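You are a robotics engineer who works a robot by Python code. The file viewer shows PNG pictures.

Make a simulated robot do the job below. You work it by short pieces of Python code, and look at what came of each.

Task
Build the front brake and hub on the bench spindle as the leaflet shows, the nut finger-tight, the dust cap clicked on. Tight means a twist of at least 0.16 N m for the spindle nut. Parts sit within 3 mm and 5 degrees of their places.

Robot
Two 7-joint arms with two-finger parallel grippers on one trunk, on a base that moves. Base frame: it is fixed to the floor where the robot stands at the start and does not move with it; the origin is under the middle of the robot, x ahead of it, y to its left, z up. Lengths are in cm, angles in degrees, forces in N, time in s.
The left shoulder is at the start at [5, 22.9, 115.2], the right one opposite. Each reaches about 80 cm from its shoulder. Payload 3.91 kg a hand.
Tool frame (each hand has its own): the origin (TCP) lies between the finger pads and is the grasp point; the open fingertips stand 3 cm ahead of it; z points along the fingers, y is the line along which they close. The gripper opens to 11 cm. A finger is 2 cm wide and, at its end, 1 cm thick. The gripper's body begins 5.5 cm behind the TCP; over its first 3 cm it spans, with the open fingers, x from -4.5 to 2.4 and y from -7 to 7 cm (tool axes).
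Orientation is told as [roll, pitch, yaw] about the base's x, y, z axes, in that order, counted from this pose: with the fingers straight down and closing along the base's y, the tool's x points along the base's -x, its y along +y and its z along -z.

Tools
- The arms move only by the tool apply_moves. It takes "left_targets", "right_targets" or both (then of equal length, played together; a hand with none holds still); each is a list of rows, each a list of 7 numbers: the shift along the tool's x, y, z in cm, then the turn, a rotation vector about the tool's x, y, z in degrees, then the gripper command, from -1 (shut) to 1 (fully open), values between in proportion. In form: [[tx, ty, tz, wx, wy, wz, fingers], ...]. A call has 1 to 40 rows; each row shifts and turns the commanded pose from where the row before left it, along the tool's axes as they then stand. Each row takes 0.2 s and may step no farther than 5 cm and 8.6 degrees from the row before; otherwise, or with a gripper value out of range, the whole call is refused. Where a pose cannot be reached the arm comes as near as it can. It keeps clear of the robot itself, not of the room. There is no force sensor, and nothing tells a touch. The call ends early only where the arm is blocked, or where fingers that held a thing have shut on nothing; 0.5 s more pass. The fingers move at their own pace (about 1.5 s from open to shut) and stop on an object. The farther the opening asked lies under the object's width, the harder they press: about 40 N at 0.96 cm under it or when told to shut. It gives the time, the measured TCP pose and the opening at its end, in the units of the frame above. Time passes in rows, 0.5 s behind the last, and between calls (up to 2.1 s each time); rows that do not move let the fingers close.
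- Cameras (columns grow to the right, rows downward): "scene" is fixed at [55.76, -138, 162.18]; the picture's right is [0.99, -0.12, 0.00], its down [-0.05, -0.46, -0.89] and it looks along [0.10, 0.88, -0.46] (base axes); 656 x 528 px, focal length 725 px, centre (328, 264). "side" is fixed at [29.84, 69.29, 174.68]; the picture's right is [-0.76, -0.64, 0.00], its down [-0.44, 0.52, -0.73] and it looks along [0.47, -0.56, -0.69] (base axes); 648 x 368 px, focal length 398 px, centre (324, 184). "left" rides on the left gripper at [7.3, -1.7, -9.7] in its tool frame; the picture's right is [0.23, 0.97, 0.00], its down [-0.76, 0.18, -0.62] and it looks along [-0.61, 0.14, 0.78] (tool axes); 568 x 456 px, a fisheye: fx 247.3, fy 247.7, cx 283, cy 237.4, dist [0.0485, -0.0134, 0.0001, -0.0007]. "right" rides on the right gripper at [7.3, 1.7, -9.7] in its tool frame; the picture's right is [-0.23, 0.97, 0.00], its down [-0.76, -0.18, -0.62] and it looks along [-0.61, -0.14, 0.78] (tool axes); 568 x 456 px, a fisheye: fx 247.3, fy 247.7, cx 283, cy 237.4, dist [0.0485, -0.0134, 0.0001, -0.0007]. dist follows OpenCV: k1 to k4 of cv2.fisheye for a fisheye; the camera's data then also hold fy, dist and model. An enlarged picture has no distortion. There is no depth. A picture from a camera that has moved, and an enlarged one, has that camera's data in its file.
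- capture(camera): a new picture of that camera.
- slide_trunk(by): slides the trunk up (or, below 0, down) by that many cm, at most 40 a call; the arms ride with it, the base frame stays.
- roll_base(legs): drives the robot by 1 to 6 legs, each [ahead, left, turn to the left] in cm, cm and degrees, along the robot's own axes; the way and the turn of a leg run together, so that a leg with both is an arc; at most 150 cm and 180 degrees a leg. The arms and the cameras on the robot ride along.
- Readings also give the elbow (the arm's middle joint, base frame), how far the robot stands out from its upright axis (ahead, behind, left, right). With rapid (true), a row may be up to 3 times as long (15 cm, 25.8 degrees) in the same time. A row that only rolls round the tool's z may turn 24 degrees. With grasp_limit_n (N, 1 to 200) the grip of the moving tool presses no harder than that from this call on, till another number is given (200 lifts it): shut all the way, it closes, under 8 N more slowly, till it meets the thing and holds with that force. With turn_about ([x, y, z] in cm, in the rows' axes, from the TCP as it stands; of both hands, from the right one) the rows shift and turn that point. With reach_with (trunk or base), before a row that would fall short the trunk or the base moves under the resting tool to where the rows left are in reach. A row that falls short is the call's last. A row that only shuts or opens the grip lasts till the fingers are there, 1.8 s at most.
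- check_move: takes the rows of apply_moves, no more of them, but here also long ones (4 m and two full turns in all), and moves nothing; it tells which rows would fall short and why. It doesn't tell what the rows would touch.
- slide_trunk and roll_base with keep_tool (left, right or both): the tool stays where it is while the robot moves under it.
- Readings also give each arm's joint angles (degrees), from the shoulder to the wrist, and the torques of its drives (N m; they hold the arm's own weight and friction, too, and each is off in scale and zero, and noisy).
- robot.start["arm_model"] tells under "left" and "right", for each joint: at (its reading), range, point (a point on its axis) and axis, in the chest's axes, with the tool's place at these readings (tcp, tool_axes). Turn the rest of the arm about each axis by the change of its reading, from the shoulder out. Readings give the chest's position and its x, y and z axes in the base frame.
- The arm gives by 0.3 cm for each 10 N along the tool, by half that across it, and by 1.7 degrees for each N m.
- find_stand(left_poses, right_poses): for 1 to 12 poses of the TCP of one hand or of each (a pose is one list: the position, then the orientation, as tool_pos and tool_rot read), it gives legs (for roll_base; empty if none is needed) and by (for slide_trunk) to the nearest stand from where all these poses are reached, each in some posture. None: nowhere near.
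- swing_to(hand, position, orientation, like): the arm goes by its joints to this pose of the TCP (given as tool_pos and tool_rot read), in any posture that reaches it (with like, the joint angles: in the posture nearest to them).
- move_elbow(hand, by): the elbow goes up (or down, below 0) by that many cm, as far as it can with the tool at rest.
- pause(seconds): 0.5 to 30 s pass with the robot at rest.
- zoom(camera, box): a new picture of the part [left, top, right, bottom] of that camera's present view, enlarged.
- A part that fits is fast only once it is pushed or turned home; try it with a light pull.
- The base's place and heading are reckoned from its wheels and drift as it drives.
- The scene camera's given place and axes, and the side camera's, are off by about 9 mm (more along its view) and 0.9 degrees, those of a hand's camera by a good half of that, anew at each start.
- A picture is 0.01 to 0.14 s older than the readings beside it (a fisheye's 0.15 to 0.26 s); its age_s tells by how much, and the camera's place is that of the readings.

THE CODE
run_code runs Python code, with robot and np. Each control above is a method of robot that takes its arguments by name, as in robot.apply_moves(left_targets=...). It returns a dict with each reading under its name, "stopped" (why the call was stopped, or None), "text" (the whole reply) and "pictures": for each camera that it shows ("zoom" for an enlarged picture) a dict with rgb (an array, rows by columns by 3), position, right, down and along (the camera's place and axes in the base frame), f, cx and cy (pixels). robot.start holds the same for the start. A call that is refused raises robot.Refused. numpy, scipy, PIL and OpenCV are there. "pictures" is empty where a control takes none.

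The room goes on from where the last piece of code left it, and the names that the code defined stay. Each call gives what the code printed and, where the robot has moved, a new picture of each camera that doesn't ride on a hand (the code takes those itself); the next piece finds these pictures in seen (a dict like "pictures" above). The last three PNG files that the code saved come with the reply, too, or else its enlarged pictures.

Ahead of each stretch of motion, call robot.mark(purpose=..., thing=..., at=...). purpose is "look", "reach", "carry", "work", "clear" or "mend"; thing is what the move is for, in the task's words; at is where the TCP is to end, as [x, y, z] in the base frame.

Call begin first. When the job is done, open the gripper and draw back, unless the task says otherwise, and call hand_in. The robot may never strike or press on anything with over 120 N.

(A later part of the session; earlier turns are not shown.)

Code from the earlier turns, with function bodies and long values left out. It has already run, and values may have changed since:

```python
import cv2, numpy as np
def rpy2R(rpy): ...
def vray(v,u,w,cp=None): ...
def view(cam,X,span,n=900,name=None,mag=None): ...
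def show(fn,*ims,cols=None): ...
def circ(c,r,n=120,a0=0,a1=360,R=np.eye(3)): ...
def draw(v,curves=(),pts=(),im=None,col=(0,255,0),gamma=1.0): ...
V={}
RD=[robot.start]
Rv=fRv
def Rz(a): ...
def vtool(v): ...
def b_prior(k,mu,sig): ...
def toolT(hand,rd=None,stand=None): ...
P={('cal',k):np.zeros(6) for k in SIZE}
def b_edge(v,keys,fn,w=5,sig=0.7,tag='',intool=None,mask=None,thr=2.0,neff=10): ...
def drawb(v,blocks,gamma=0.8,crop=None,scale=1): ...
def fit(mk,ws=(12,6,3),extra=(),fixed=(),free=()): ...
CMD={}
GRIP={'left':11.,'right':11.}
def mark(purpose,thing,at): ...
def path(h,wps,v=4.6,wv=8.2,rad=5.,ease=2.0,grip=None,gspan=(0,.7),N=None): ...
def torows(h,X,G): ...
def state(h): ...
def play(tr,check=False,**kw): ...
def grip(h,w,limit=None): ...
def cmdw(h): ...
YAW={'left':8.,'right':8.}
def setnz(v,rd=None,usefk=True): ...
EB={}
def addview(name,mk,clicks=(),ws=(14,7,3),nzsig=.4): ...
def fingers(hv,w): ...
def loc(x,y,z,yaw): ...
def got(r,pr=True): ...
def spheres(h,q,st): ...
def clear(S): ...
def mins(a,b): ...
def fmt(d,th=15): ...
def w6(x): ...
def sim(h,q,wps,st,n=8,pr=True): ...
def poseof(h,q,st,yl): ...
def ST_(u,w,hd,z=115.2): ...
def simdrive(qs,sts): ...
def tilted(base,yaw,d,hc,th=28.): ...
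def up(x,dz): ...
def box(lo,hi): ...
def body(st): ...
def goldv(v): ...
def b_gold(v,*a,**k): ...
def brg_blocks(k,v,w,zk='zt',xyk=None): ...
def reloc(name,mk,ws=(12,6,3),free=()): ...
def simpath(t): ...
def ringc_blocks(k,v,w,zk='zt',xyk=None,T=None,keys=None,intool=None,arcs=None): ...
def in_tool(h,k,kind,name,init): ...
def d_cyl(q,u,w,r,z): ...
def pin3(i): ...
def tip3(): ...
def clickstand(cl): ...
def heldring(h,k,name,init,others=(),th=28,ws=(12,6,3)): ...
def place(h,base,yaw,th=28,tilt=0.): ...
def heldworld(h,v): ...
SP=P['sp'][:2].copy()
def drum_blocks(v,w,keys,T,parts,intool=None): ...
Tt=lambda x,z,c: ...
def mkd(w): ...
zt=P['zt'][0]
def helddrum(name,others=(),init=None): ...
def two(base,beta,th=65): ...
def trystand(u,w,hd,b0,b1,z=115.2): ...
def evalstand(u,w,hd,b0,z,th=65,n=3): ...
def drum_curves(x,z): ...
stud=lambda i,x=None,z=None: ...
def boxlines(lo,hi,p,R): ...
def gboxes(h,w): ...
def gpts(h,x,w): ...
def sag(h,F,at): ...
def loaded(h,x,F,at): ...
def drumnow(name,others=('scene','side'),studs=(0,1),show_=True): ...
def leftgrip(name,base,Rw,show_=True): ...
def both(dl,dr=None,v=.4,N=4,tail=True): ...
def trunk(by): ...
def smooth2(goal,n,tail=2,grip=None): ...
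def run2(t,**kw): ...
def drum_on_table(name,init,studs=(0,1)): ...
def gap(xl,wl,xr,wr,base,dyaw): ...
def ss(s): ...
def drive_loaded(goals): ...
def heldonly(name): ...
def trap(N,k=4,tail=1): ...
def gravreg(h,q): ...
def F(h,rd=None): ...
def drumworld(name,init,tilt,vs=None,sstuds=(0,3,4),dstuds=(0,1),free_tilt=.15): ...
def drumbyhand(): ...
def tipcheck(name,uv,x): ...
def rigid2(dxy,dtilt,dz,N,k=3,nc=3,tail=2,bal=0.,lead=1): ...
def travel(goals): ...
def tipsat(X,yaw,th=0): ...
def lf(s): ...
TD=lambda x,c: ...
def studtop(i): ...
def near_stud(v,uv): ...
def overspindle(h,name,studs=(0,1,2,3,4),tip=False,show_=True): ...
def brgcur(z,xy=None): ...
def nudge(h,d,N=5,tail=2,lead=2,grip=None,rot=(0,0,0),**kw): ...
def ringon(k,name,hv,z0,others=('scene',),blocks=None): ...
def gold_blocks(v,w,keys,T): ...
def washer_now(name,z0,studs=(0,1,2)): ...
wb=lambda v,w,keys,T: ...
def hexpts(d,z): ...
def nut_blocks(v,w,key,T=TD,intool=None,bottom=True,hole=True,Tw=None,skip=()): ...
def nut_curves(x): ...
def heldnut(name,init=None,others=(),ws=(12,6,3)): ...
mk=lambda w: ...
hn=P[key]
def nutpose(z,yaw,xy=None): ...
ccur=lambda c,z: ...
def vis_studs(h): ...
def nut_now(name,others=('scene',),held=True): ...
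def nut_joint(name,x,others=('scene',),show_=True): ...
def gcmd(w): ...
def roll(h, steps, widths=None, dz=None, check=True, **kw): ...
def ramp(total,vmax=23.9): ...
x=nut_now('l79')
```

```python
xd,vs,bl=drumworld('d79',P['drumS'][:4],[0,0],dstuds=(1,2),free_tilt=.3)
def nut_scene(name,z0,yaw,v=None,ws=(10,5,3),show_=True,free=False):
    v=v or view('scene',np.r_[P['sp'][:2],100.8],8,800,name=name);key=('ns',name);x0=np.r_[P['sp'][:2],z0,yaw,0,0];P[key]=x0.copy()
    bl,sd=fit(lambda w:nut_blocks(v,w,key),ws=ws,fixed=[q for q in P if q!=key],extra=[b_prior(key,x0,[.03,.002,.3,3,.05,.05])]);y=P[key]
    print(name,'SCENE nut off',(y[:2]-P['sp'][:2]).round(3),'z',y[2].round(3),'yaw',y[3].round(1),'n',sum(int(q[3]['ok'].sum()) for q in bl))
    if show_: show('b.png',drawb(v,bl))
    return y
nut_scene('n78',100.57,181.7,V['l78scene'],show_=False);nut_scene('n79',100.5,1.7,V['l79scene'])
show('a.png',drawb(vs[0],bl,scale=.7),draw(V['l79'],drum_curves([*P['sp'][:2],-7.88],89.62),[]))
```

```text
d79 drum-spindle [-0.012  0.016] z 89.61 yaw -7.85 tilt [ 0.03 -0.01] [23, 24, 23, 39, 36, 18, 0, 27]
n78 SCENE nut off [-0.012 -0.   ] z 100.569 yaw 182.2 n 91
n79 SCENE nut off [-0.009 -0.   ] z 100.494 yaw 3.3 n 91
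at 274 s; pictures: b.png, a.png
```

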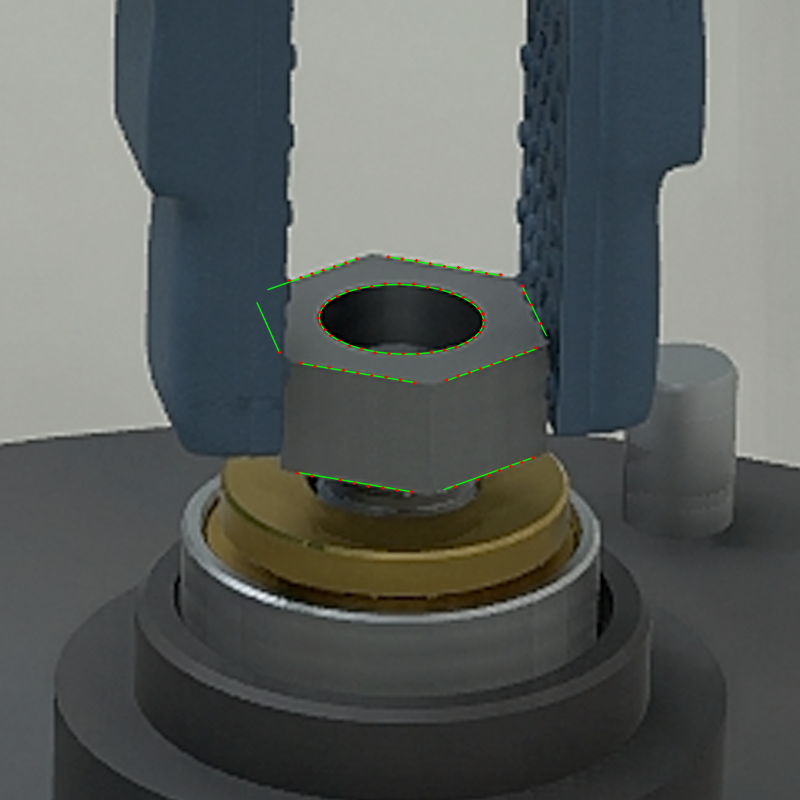

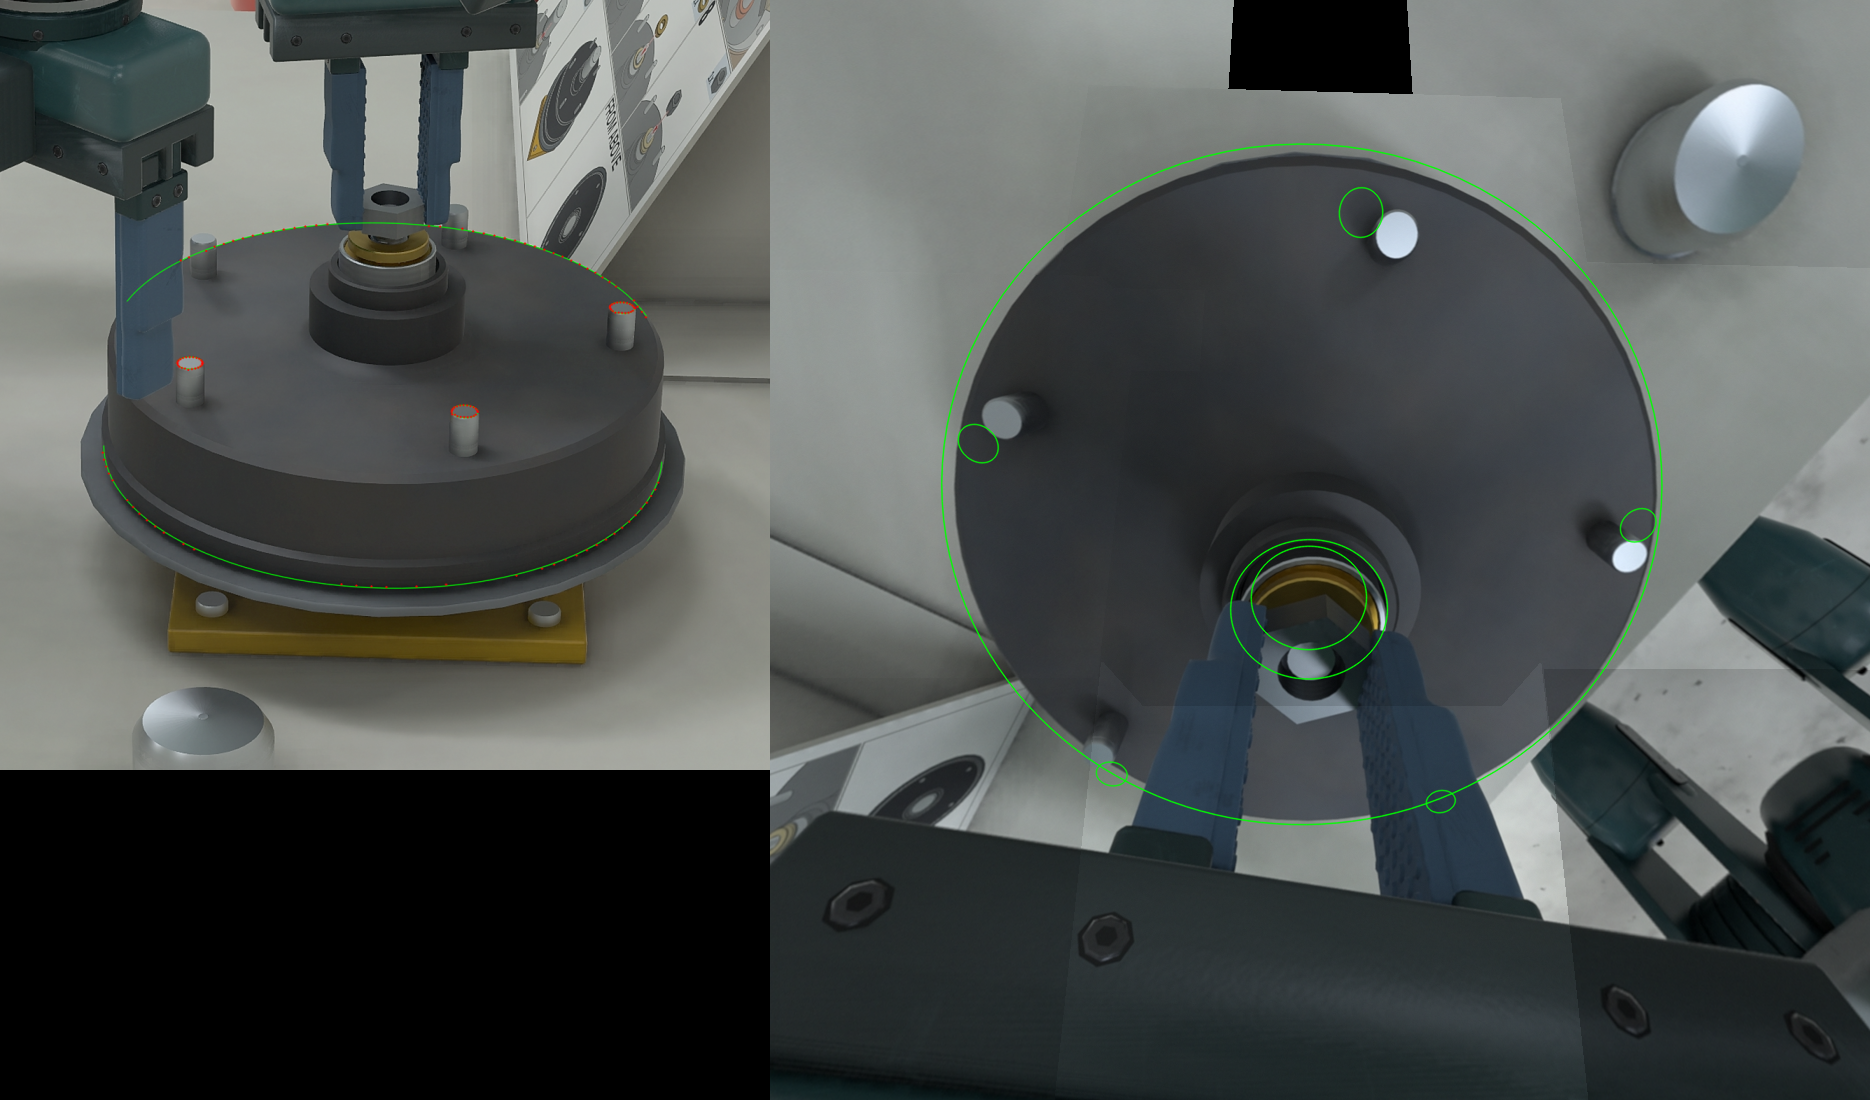

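```python
def cycle(fwd=300,back=300,dz=0.):
    b=ramp(-back);f=ramp(fwd) if fwd else []
    return [0]+b+[0]+f,[4.2]*(1+len(b))+[0]*(1+len(f)),[dz]+[0]*(len(b)+1+len(f))
s0=ramp(120);s1,w1,d1=cycle()
r=roll('left',s0+s1,[0]*len(s0)+w1,[0]*len(s0)+d1);print(F('left'),RD[-1]['time'])
turned=600
y=nut_scene('n80',100.569-turned/360*.15,3.)
```

```text
left at [ 75.1  -10.93 103.23] [  0.1  -0.1 -28. ] off cmd [ 0.08 -0.05 -0.1 ] [ 0.04 -0.14  0.04] w 2.64 q [100.4, 8.1, -95.8, 70.2, -79.0, 89.5, -134.6] tq [17.04, -0.85, 6.54, 0.39, 0.36, 0.54, -0.04] chest z 116.74
[ 2.4 -1.5 -2.1] 282.6
n80 SCENE nut off [-0.004 -0.   ] z 100.323 yaw 3.3 n 38
at 283 s; pictures: scene, side, b.png
```

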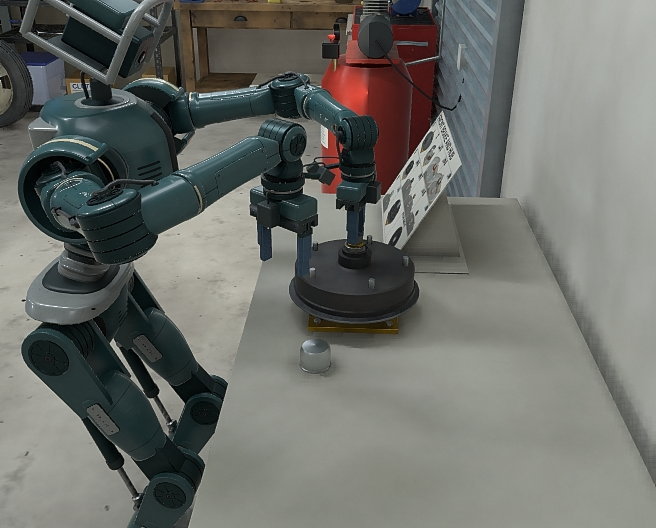

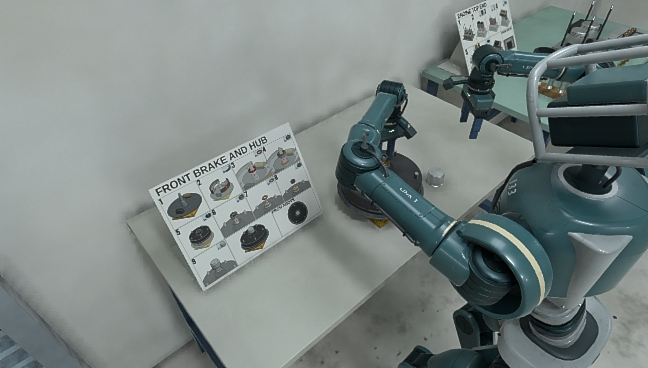

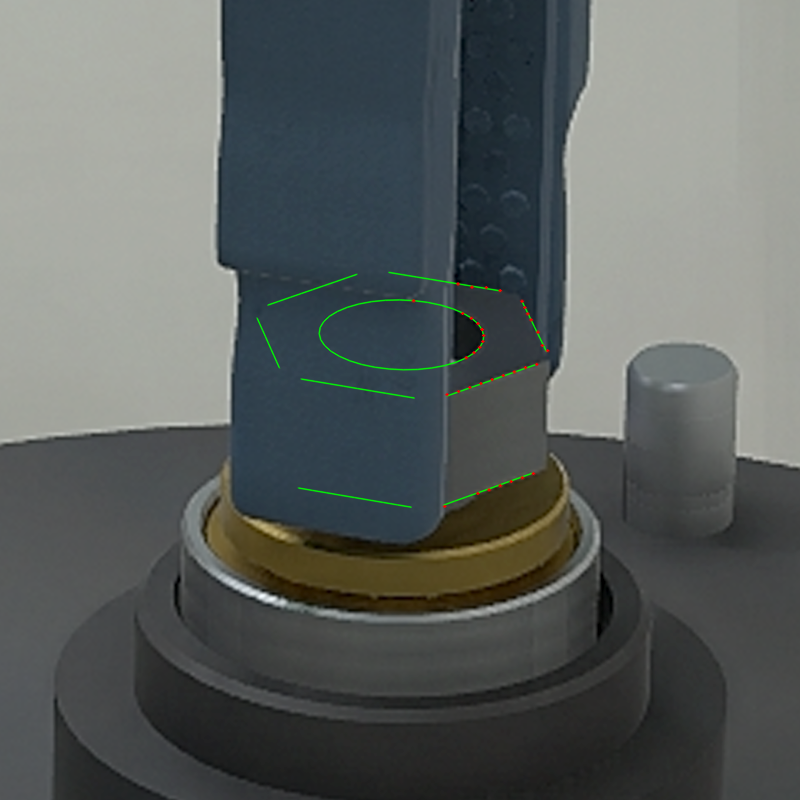

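```python
for k in range(2):
    s1,w1,d1=cycle();r=roll('left',s1,w1,d1);turned+=300;print(F('left'),RD[-1]['time'])
    zexp=100.569-turned/360*.15;y=nut_scene('n81%d'%k,zexp,3.);print(zexp)
    if abs(y[2]-zexp)>.03 or abs(RD[-1]['left_joint torques'][6])>.12 or abs(RD[-1]['left_grip_width']-2.63)>.06: break
```

```text
left at [ 74.92 -10.81 103.24] [  0.    0.4 -27.9] off cmd [-0.1   0.08 -0.09] [0.19 0.35 0.14] w 2.64 q [100.8, 8.0, -96.5, 70.2, -78.1, 89.3, -134.7] tq [18.97, 0.03, 6.17, -0.73, -0.39, -0.53, -0.04] chest z 116.93
[-3.2  2.3 -3.1] 290.3
n810 SCENE nut off [-0.003 -0.   ] z 100.196 yaw 2.2 n 44
100.194
left at [ 75.07 -10.96 103.23] [  0.1   0.  -28.1] off cmd [ 0.05 -0.07 -0.1 ] [ 0.09 -0.05 -0.06] w 2.64 q [100.3, 7.9, -95.6, 70.0, -79.2, 89.7, -134.8] tq [17.64, -1.93, 7.18, 0.32, 0.41, -0.04, -0.06] chest z 116.64
[ 2.   1.6 -2.8] 298.0
n811 SCENE nut off [-0.004 -0.   ] z 100.071 yaw 2.9 n 42
100.069
at 298 s; pictures: scene, side, b.png
```

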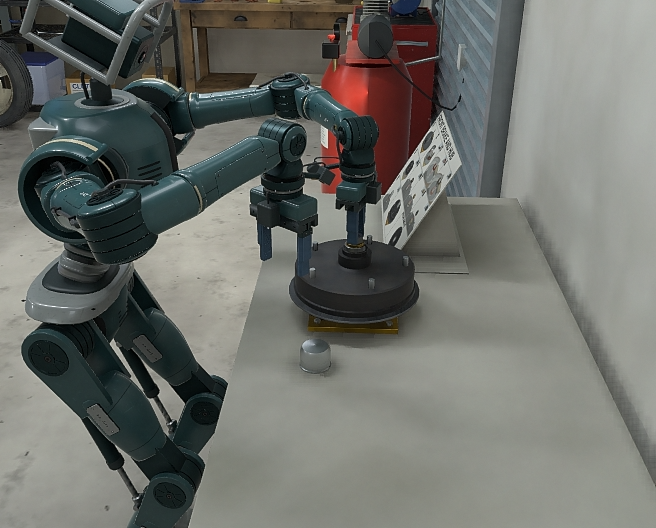

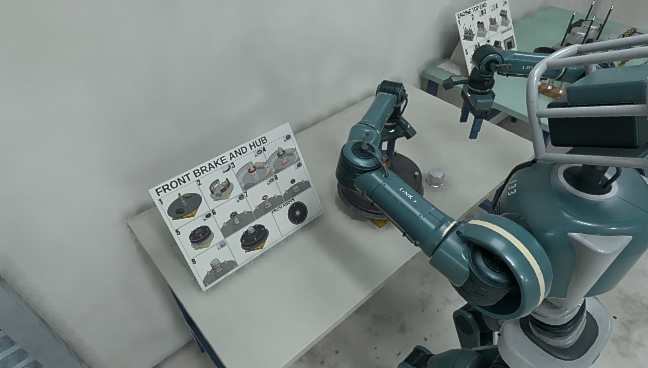

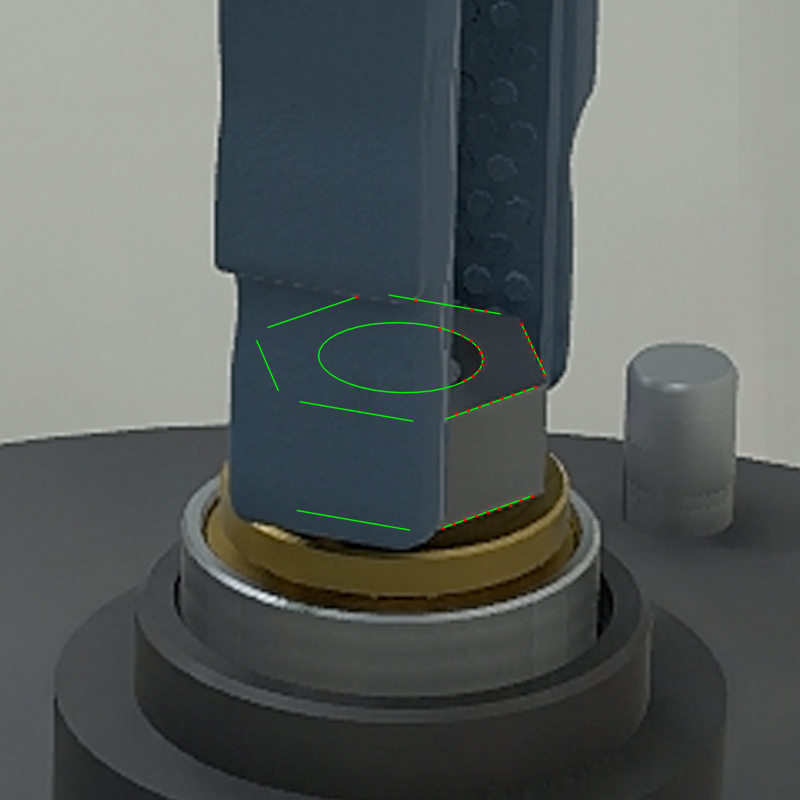

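```python
s1,w1,d1=cycle(160,dz=.08);r=roll('left',s1,w1,d1,grasp_limit_n=20);turned+=160;print(F('left'),RD[-1]['time'])
def tight(): return abs(RD[-1]['left_joint torques'][6])>.13 or RD[-1]['left_grip_width']>2.76
left_=150
while not tight() and left_>1:
    d=min(40,left_);r=roll('left',[d/2,d/2]);turned+=d;left_-=d
print(turned,100.569-turned/360*.15,YAW)
y=nut_scene('n82',100.569-turned/360*.15,(YAW['left']-90)%60+2)
```

```text
left at [ 75.09 -10.89 103.31] [  0.    0.1 112.2] off cmd [0.07 0.   0.06] [-0.09 -0.04  0.24] w 2.63 q [105.9, 7.2, -104.4, 70.2, -70.9, 84.1, 3.9] tq [15.18, 0.03, 5.02, 0.1, 0.27, 0.46, -0.07] chest z 116.65
[ 1.9 -1.3  1.9] 304.5
left at [ 75.11 -10.88 103.3 ] [ 0.   0.1 71.8] off cmd [0.09 0.   0.05] [-0.1   0.03 -0.16] w 2.63 q [103.7, 7.6, -100.8, 70.0, -74.1, 86.4, -35.8] tq [15.24, -0.17, 4.97, -0.17, 0.03, 0.18, -0.05] chest z 116.65
left at [ 75.14 -10.89 103.28] [-0.1  0.1 32.3] off cmd [ 0.12 -0.    0.03] [-0.14  0.03  0.34] w 2.63 q [102.5, 7.9, -99.1, 70.1, -75.8, 87.3, -74.9] tq [16.07, 0.58, 5.02, -0.23, 0.0, 0.74, -0.31] chest z 116.73
1440 99.96900000000001 {'left': np.float64(32.000000000000014), 'right': np.float64(-137.58491076424372)}
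n82 SCENE nut off [-0.011 -0.   ] z 99.972 yaw 4.3 n 61
at 306 s; pictures: scene, side, b.png
```

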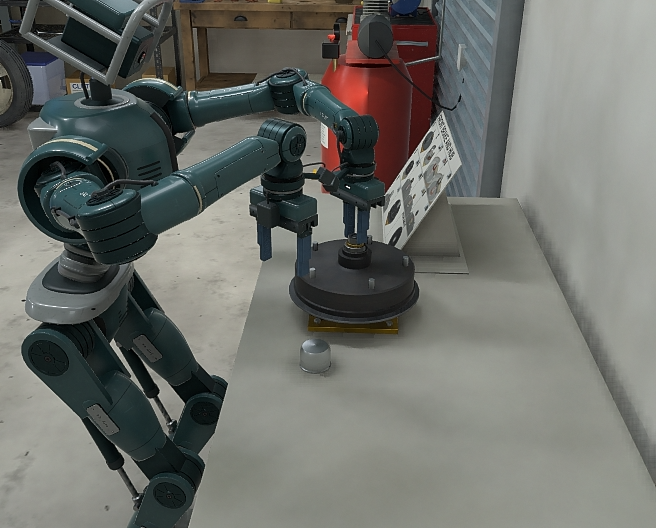

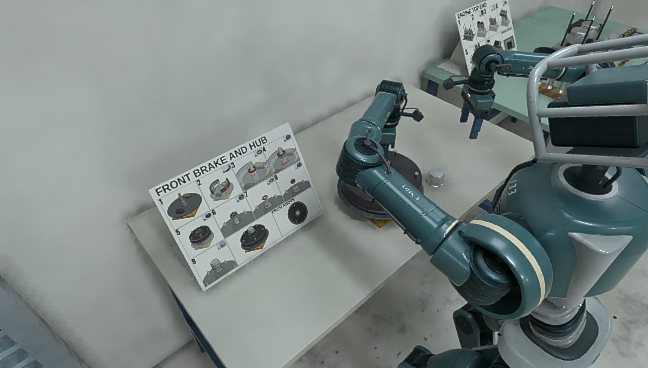

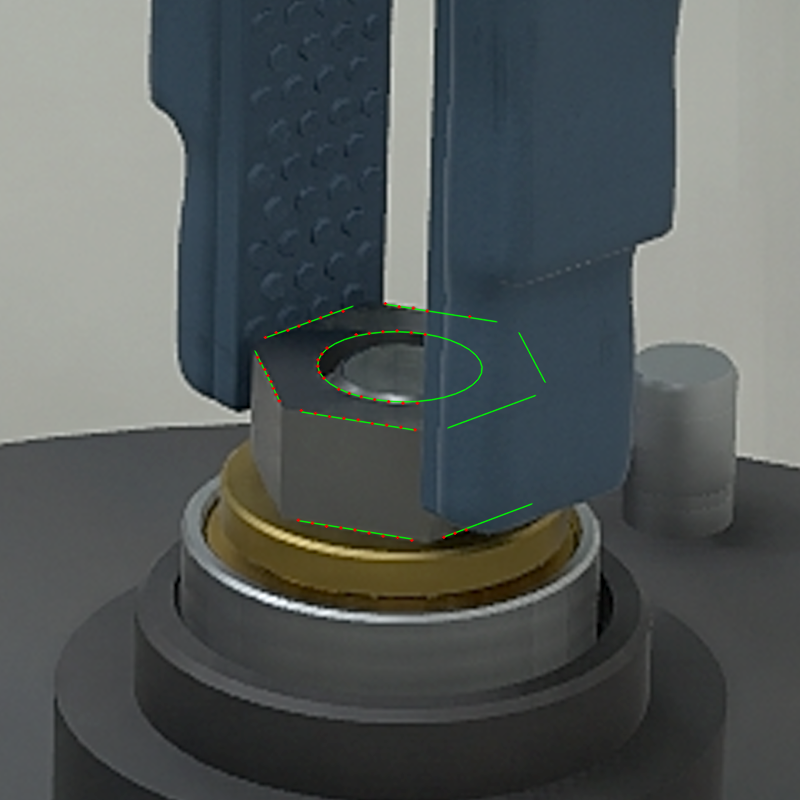

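```python
r=roll('left',[2.,2.,0]);turned+=4;print(F('left'),RD[-1]['time'])
y=nut_scene('n83',99.97,0.)
a,bl,key,Tw=heldnut('l83h',hn+[0,0,.15,0,0,0]);show('a.png',drawb(a,bl,gamma=.7))
```

```text
left at [ 75.33 -10.95 103.39] [-0.3  0.1 28.8] off cmd [ 0.31 -0.06  0.14] [-0.31 -0.05  0.84] w 2.65 q [102.3, 8.1, -98.8, 70.2, -76.1, 87.3, -78.5] tq [14.83, -0.08, 4.3, 1.28, 0.28, 0.9, -0.37] chest z 116.74
[ 3.  -3.7  3. ] 306.9
n83 SCENE nut off [-0.013 -0.   ] z 99.969 yaw 2.3 n 54
l83h nut in tool [ 0.101 -0.022  3.323  2.209 -0.026 -0.018] [9, 9, 9, 9, 9, 9, 35]
at 307 s; pictures: scene, side, b.png, a.png
```

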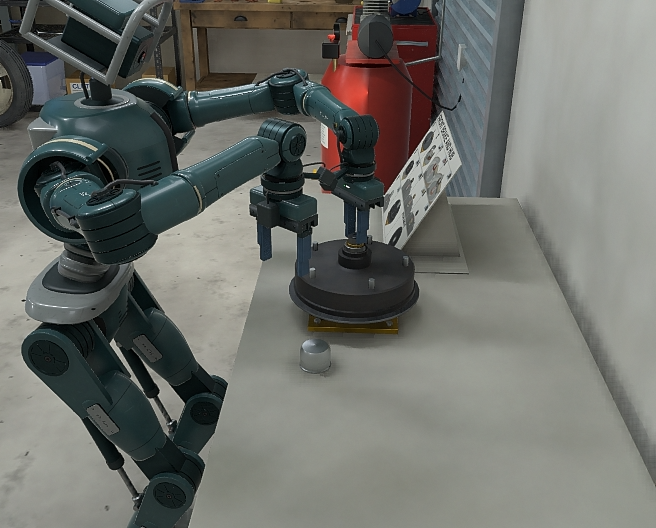

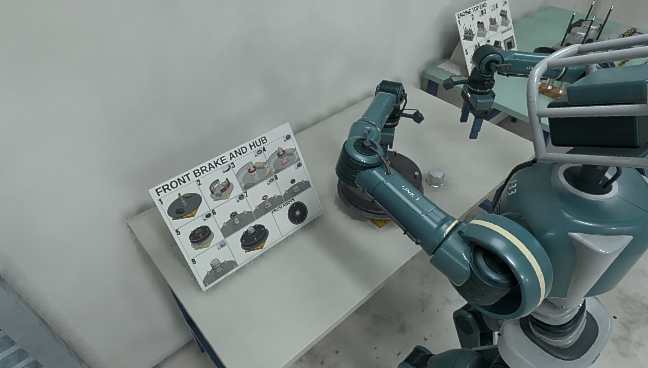

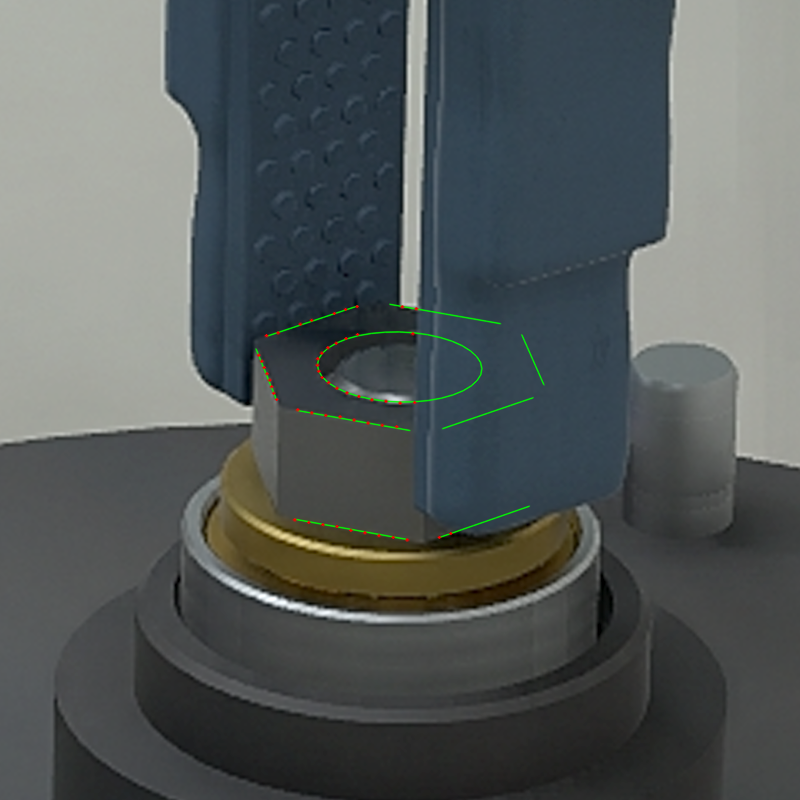

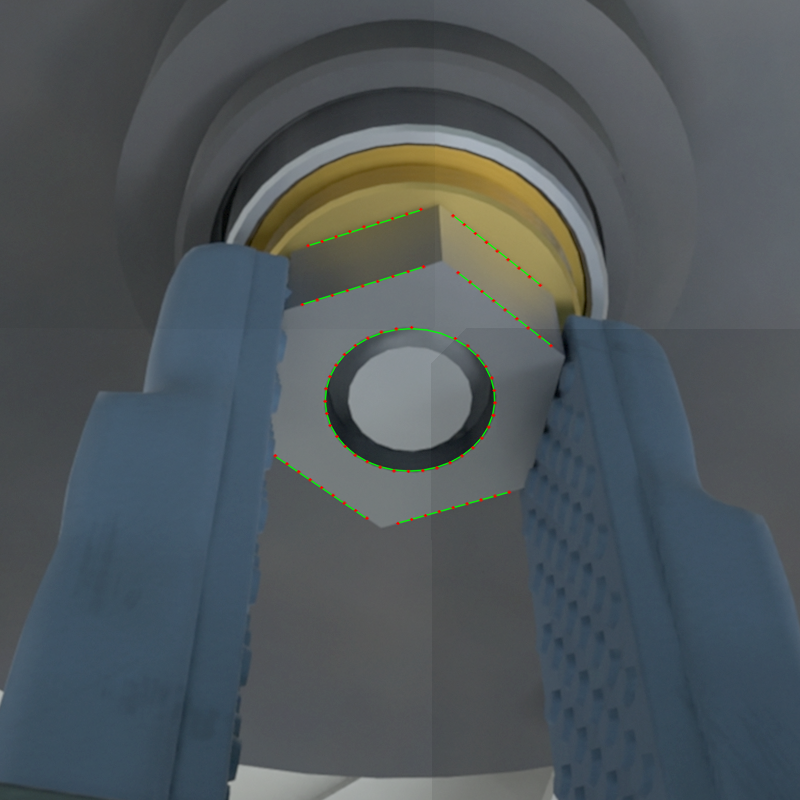

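```python
P['capdim']=np.array([2.4,4.0,2.97,2.83,.2,4.22]);P['cap']=np.array([65.33,-29.62,zt,0,0])
TC=lambda x,c:x[:3]+c@Rv([-x[4],x[3],0]).T
def cap_blocks(v,w,key,T=TC,intool=None,Tw=None,flange=True,sil=True):
    x=P[key];Tw=Tw or T;c=vray(v,0,0)[0];o=Tw(x,np.array([[0,0,0],[1,0,0],[0,1,0],[0,0,1.]]));Rw=(o[1:]-o[0]).T;cl=Rw.T@(c-o[0]);az=np.degrees(np.arctan2(cl[1],cl[0]));dist=np.hypot(*cl[:2])
    bl=[b_edge(v,[key,'capdim'],lambda x,d:T(x,circ([0,0,d[1]],d[0],61)),w,intool=intool)]
    if dist>4:
        half=np.degrees(np.arccos(2.9/dist))
        if flange: bl.append(b_edge(v,[key,'capdim'],lambda x,d:T(x,circ([0,0,0.02],d[2],31,az-half*.85,az+half*.85)),min(w,5),intool=intool))
        if sil and dist>20:
            for sg in(1,-1): bl.append(b_edge(v,[key,'capdim'],lambda x,d,sg=sg:T(x,np.array([Rz(az+sg*half)@[d[3],0,z] for z in np.linspace(.8,3.,10)])),w,intool=intool,neff=4))
    return bl
vc=[V[c+'74c'] for c in('scene','side','right')]
bl,sd_=fit(lambda w:sum([cap_blocks(v,w,'cap') for v in vc],[]),ws=(8,5,3),fixed=[q for q in P if q not in('cap','capdim')],extra=[b_prior('cap',P['cap'].copy(),[1,1,.001,.01,.01]),b_prior('capdim',P['capdim'].copy(),[.1]*6)])
print(P['cap'],P['capdim']);show('a.png',*[drawb(v,bl,scale=.9) for v in vc[:2]])
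gc=w6([*P['cap'][:2],zt+4.0,-130]);restL=w6(loc(42,19,113,100));X0=cmdw('left')
t={'left':path('left',[up(X0,5.5),restL],rad=3),'right':path('right',[up(gc,9),gc],rad=4)}
simpath(t);print(play(t,check=True));print(t['right'][0][:,:4].round(1))
```

```text
[ 65.334 -29.685  84.048  -0.001   0.001] [2.398 4.08  2.983 2.821 0.2   4.22 ]
left 13 rows q [ 120.   45. -100.  105.  -67.   96.  -21.] err 0.00 marg 19 {'spindle': 2.3, 'plate': 6.6}
right 9 rows q [  87.   45. -104.  101.  -95.   75.   -5.] err 0.00 marg 18 {'table': 1.5, 'spindle': 10.4, 'plate': 1.4, 'cap': -0.6}
arms apart 5.4
13 rows: every row is in reach
True
[[  60.4  -31.8  107.8 -135.9]
 [  61.6  -31.3  105.1 -134.4]
 [  63.5  -30.5  101.1 -132.2]
 [  64.9  -29.9   96.9 -130.5]
 [  65.3  -29.7   92.5 -130. ]
 [  65.3  -29.7   89.5 -130. ]
 [  65.3  -29.7   88.2 -130. ]
 [  65.3  -29.7   88.  -130. ]
 [  65.3  -29.7   88.  -130. ]]
at 307 s; pictures: scene, side, a.png
```

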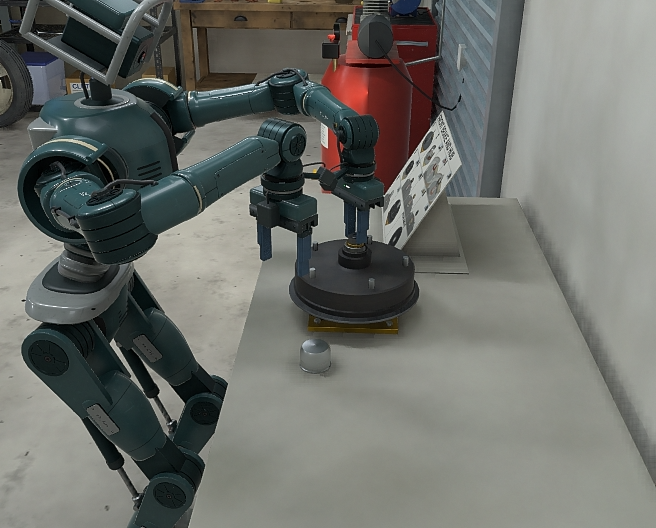

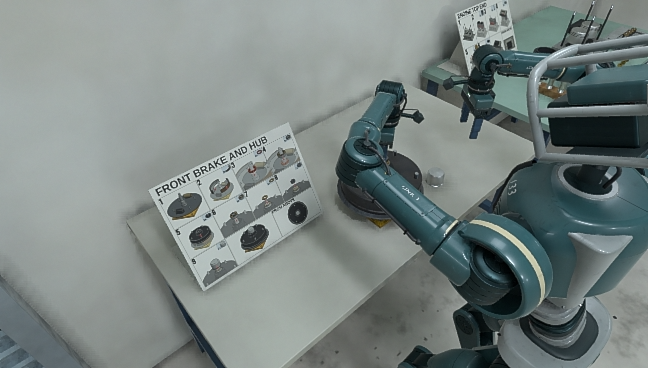

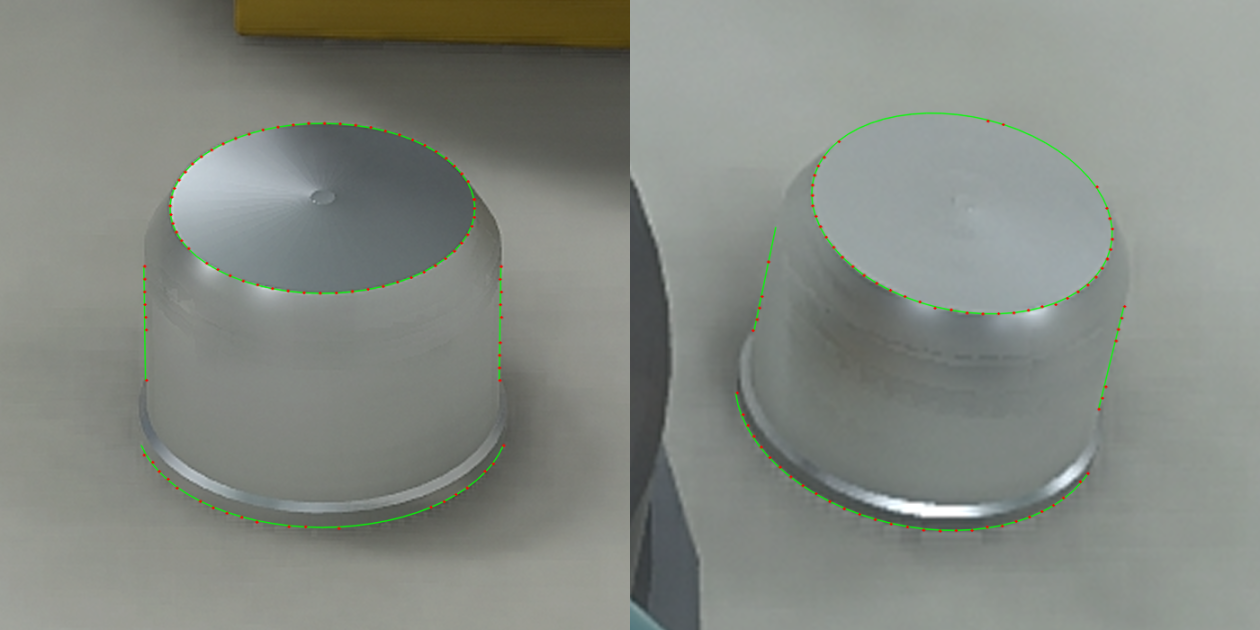

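```python
mark('clear','spindle nut',restL[:3])
r=roll('left',[0],[4.6])
gc=w6([*P['cap'][:2],zt+4.1,-145])
t={'left':path('left',[up(cmdw('left'),5.5),restL],rad=3,grip=6.5),'right':path('right',[up(gc,10),gc],rad=4,N=12)}
simpath(t);assert play(t,check=True)
mark('reach','dust cap',gc[:3]);r=play(t);print(F('right'))
y=nut_scene('n84',99.97,2.)
vw=view('right',[*P['cap'][:2],zt+3],12,800,name='r84');setnz(vw)
addview('r84',lambda w:cap_blocks(vw,w,'cap',flange=False),ws=(20,10,4));blw=EB.pop('r84');print(vtool(vw)[0],cmdw('right'))
sw=view('scene',[*P['cap'][:2],zt+3],12,800,name='sc84')
show('a.png',drawb(vw,blw),draw(sw,fingers(vw,RD[-1]['right_grip_width']),[]))
```

```text
left at [ 75.1  -10.75 103.25] [ 0.2  0.  28.1] off cmd [ 0.08  0.13 -0.  ] [0.18 0.09 0.14] w 4.58 q [102.3, 8.0, -98.9, 70.3, -76.2, 87.6, -79.0] tq [16.46, 0.23, 5.74, -0.75, 0.09, 0.11, -0.03] chest z 116.73
left 13 rows q [ 120.   45. -100.  105.  -67.   96.  -21.] err 0.00 marg 19 {'spindle': 2.3, 'plate': 6.6}
right 14 rows q [  88.   45. -105.  101.  -95.   74.   10.] err 0.00 marg 17 {'table': 1.6, 'spindle': 12.0, 'plate': 2.5, 'cap': -0.6}
arms apart 6.0
14 rows: every row is in reach
left at [ 69.6    9.68 113.18] [-0.2  0.1 88.1] off cmd [-0.11 -0.    0.18] [-0.11 -0.2  -0.02] w 6.53 q [120.9, 45.1, -100.5, 105.3, -66.4, 95.6, -20.6] tq [12.37, -3.31, 5.58, -1.57, 0.02, 0.15, -0.03] chest z 116.72
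right at [ 65.23 -29.8   88.37] [   0.1   -0.1 -144.8] off cmd [-0.1  -0.11  0.22] [-0.14  0.02  0.24] w 7.56 q [88.2, 45.2, -104.9, 101.0, -94.5, 74.6, 9.5] tq [11.86, -0.02, 5.82, 0.68, -0.08, 0.01, -0.1] chest z 116.72
[-0.1  0.1 -0.1]
n84 SCENE nut off [-0.008 -0.   ] z 99.97 yaw 1.6 n 101
r84 shift [-0.01  0.07  0.03 -0.04 -0.04  0.  ] edges [58]
[ 65.185 -29.692  88.31 ] [  65.334  -29.685   88.148 -145.       0.       0.   ]
at 311 s; pictures: scene, side, b.png, a.png
```

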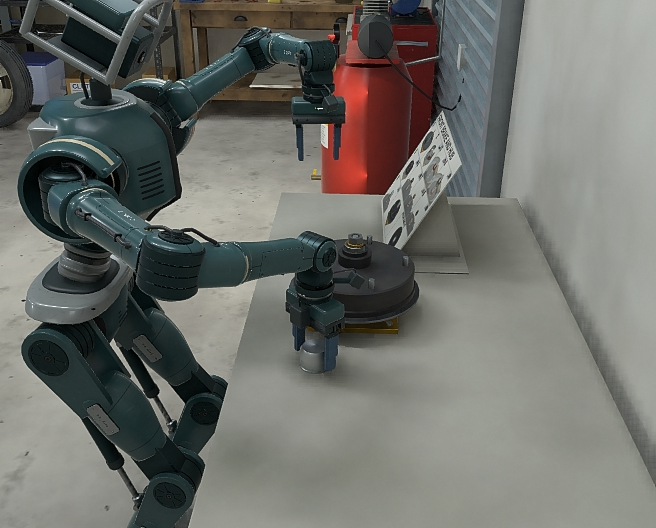

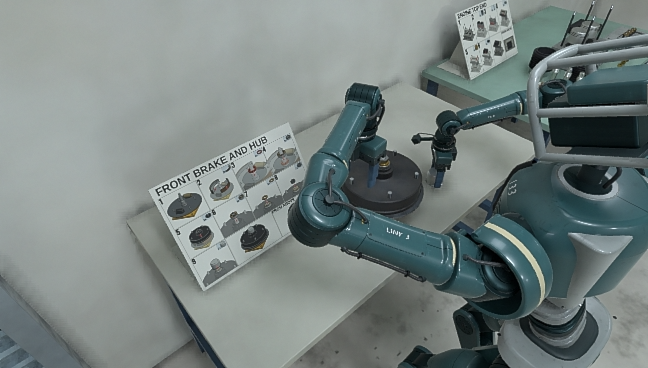

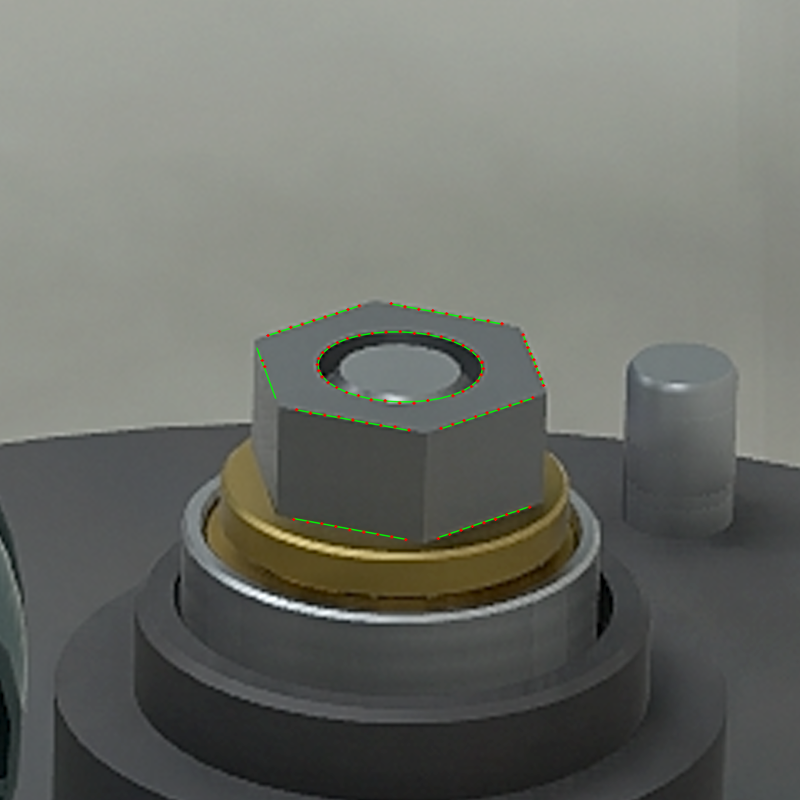

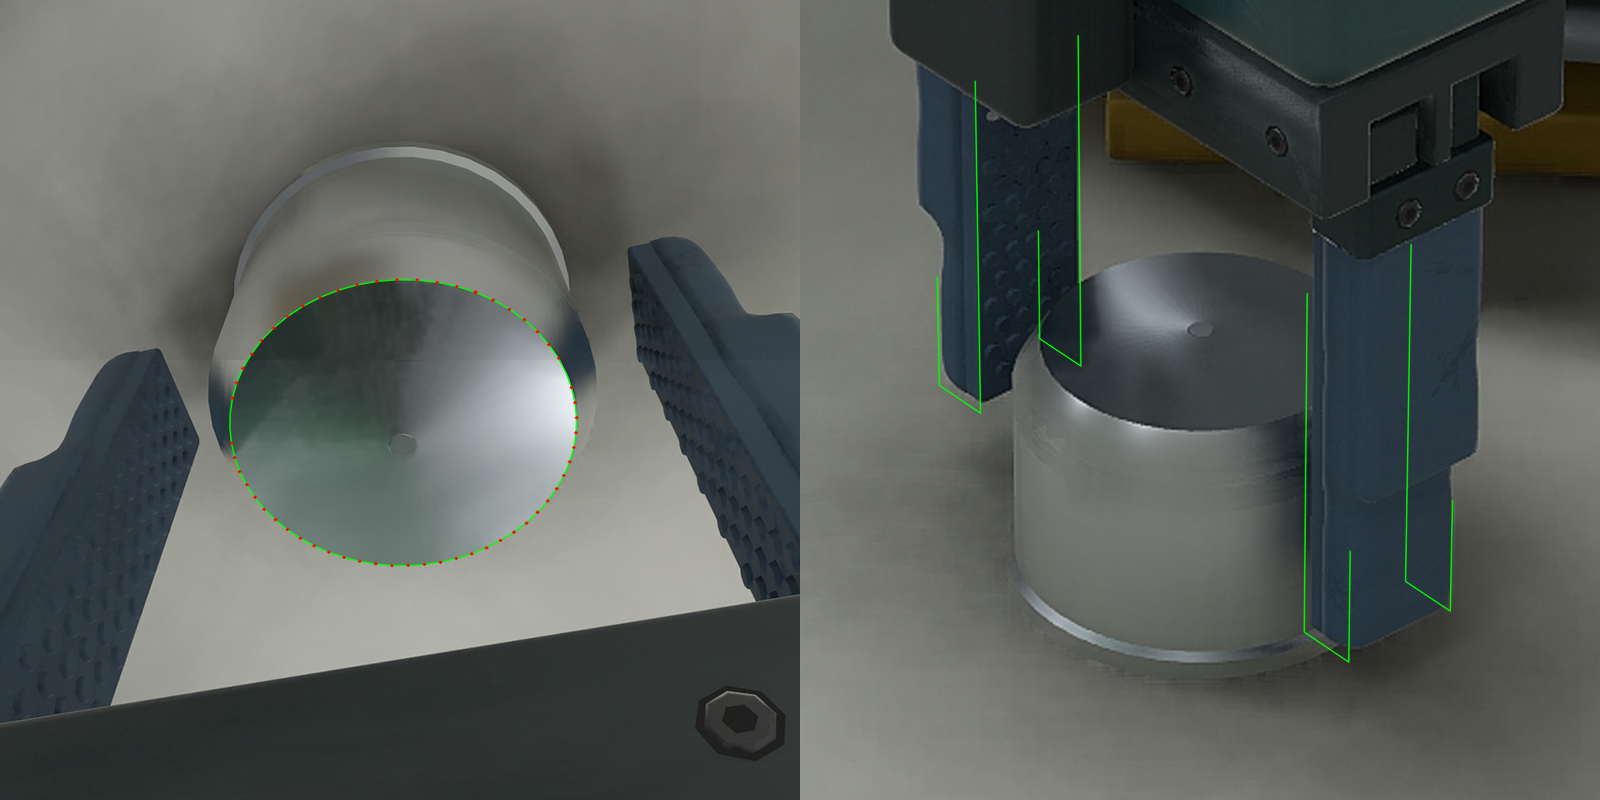

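```python
grip('right',0,100)
def heldcap(name,init):
    p,R=toolT('right');a=view('right',p+R@[0,0,1.2],11,800,name=name);setnz(a);key=('held',name);x0=init.copy();P[key]=x0.copy()
    Rl=rpy2R([0,0,0]).T;T=lambda x,c:x[:3]+c@(Rl@Rv([-x[4],x[3],0])).T
    def Tw(x,c): p,R=vtool(a);return p+T(x,c)@R.T
    pr=[b_prior(key,x0,[.5,.5,.5,1,1])];fx=[q for q in P if q!=key]
    fit(lambda w:cap_blocks(a,w,key,T,a,Tw,flange=False),ws=(24,12,5),fixed=fx,extra=pr)
    bl,sd=fit(lambda w:cap_blocks(a,w,key,T,a,Tw),ws=(4,3),fixed=fx,extra=pr)
    print(name,'cap in tool',P[key],[int(q[3]['ok'].sum()) for q in bl]);return a,bl,key,Tw
a,bl,key,Tw=heldcap('r85h',np.array([.1,0,4.25,0,0]));hc=P[key].copy();show('a.png',drawb(a,bl))
def cappose(z,yaw): return w6([*(np.r_[P['sp'][:2],z]-rpy2R([0,0,yaw])@hc[:3]),yaw])
g0=cmdw('right');gp=cappose(99.7,-115)
t={'right':path('right',[up(g0,15),[*(gp[:2]*.8+g0[:2]*.2),110,-120],up(gp,4.2),gp],rad=3.5)}
t={h:(np.vstack([a,a[-1:]]),np.r_[b,b[-1]]) for h,(a,b) in t.items()}
simpath(t);print((t['right'][0][:,:4]-[*gp[:2],4.25,0]).round(1));assert play(t,check=True)
```

```text
right at [ 65.24 -29.81  88.36] [   0.2   -0.1 -145.3] off cmd [-0.1  -0.12  0.21] [-0.22 -0.03 -0.26] w 5.67 q [88.2, 45.2, -104.8, 101.0, -94.6, 74.6, 10.0] tq [11.96, -0.47, 5.93, 0.73, -0.04, 0.08, -0.02] chest z 116.72
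r85h cap in tool [ 0.087 -0.021  4.286 -0.282  0.251] [47, 22]
right 14 rows q [100.   8. -94.  70. -80.  91. -15.] err 0.00 marg 19 {'table': 2.9, 'spindle': 2.0, 'plate': 3.5, 'cap': -0.6}
arms apart 5.2
[[  -9.8  -18.8   85.2 -145. ]
 [  -9.8  -18.8   88.2 -145. ]
 [  -9.8  -18.8   92.7 -145. ]
 [  -9.6  -18.5   97.2 -144.6]
 [  -8.2  -15.8  100.3 -140. ]
 [  -6.3  -12.1  102.  -133.9]
 [  -4.4   -8.4  103.6 -127.7]
 [  -2.4   -4.6  105.1 -121.5]
 [  -0.5   -0.9  104.  -116.2]
 [  -0.    -0.   101.2 -115. ]
 [   0.     0.    99.9 -115. ]
 [   0.     0.    99.7 -115. ]
 [   0.     0.    99.7 -115. ]
 [   0.     0.    99.7 -115. ]]
14 rows: every row is in reach
at 312 s; pictures: scene, side, a.png
```

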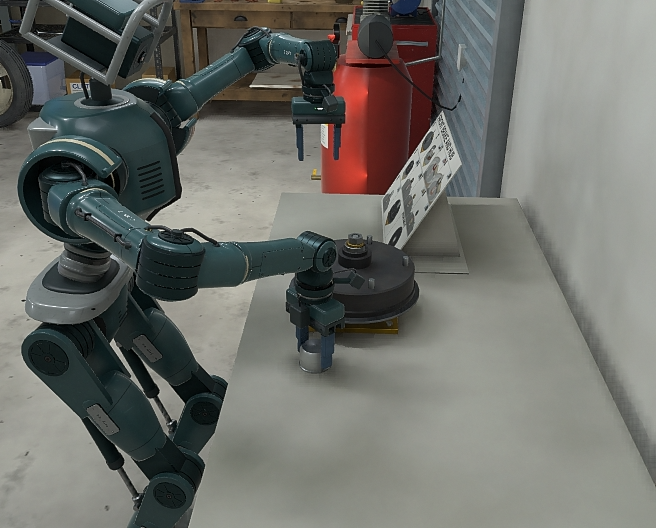

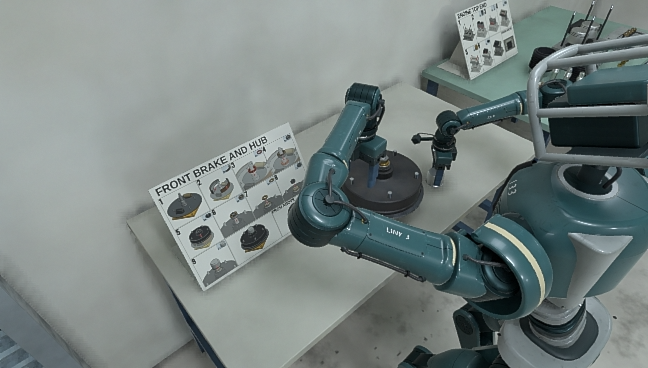

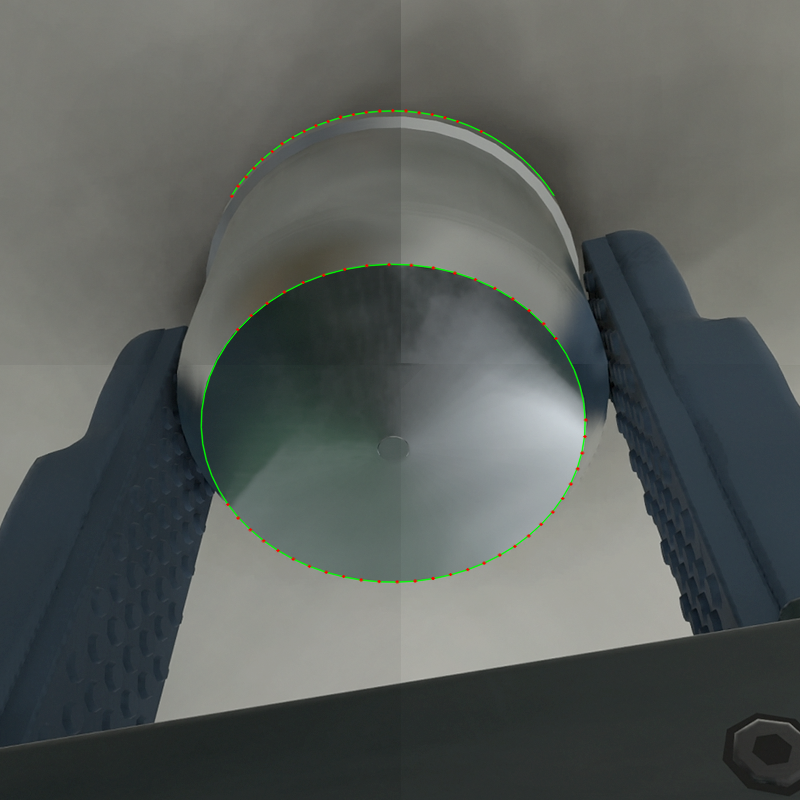

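```python
gp=cappose(99.6,-132)
t={'right':path('right',[up(g0,15),[*(gp[:2]*.8+g0[:2]*.2),111,-134],up(gp,5.5),gp],rad=3.2,ease=3)}
t={h:(np.vstack([a,a[-1:]]),np.r_[b,b[-1]]) for h,(a,b) in t.items()}
simpath(t);print((t['right'][0][-8:,:4]-[*gp[:2],4.25,0]).round(1));assert play(t,check=True)
mark('carry','dust cap',gp[:3]-[0,0,2]);r=play(t)
def cap_now(name,others=('scene','side')):
    l,bl=overspindle('right',name,vis_studs('right'))
    a,bl,key,Tw=heldcap(name+'h',hc)
    c=Tw(P[key],np.array([[0,0,0],[0,0,1.]]));x0=np.r_[c[0],(c[1]-c[0])[:2]*57.3];print('  by hand',(x0[:2]-P['sp'][:2]).round(3),x0[2:].round(2))
    ll,_=overspindle('left',name+'l',(0,1,2));vs=[a]+[view(cn,np.r_[P['sp'][:2],x0[2]+1.5],11,800,name=name+cn) for cn in('left',*others)]
    k=('cw',name);P[k]=x0.copy()
    bl,sd=fit(lambda w:sum([cap_blocks(v,w,k) for v in vs],[]),ws=(10,5,3),fixed=[q for q in P if q!=k],extra=[b_prior(k,x0,[.3,.3,.3,1,1])]);x=P[k]
    print(name,'CAP off',(x[:2]-P['sp'][:2]).round(3),'z',x[2].round(3),'tilt',x[3:].round(2),'F',F('right'))
    show('a.png',*[drawb(v,bl,scale=.75) for v in vs[:2]]);show('b.png',*[drawb(v,bl) for v in vs[2:]]);return x
x=cap_now('r86')
```

```text
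right 16 rows q [101.   8. -95.  70. -79.  90.   2.] err 0.00 marg 19 {'table': 2.5, 'spindle': 2.0, 'plate': 3.2, 'cap': -0.6}
arms apart 5.1
[[  -2.5   -4.8  106.  -134.8]
 [  -0.6   -1.2  105.5 -132.7]
 [  -0.    -0.   102.7 -132. ]
 [   0.     0.   100.6 -132. ]
 [   0.     0.    99.8 -132. ]
 [   0.     0.    99.6 -132. ]
 [   0.     0.    99.6 -132. ]
 [   0.     0.    99.6 -132. ]]
16 rows: every row is in reach
right at [ 75.06 -10.9  104.09] [  -0.1    0.  -132. ] off cmd [-0.01  0.01  0.2 ] [0.07 0.07 0.04] w 5.67 q [100.4, 8.6, -94.1, 70.2, -79.3, 91.1, 1.5] tq [15.18, 0.62, 5.8, -0.51, -0.02, 0.11, -0.02] chest z 116.68
r86 shift [ 0.05  0.04 -0.06  0.19 -0.09 -0.15] edges [23, 24, 24]
r86h cap in tool [ 0.077 -0.069  4.295 -0.319  0.925] [51, 12]
  by hand [-0.05   0.083] [99.76  0.93 -0.69]
r86l shift [ 0.03  0.12  0.02 -0.03  0.   -0.04] edges [0, 24, 24]
r86 CAP off [-0.026  0.095] z 99.804 tilt [ 0.71 -0.56] F [ 0.5  0.3 -1.8]
at 315 s; pictures: scene, side, a.png, b.png
```

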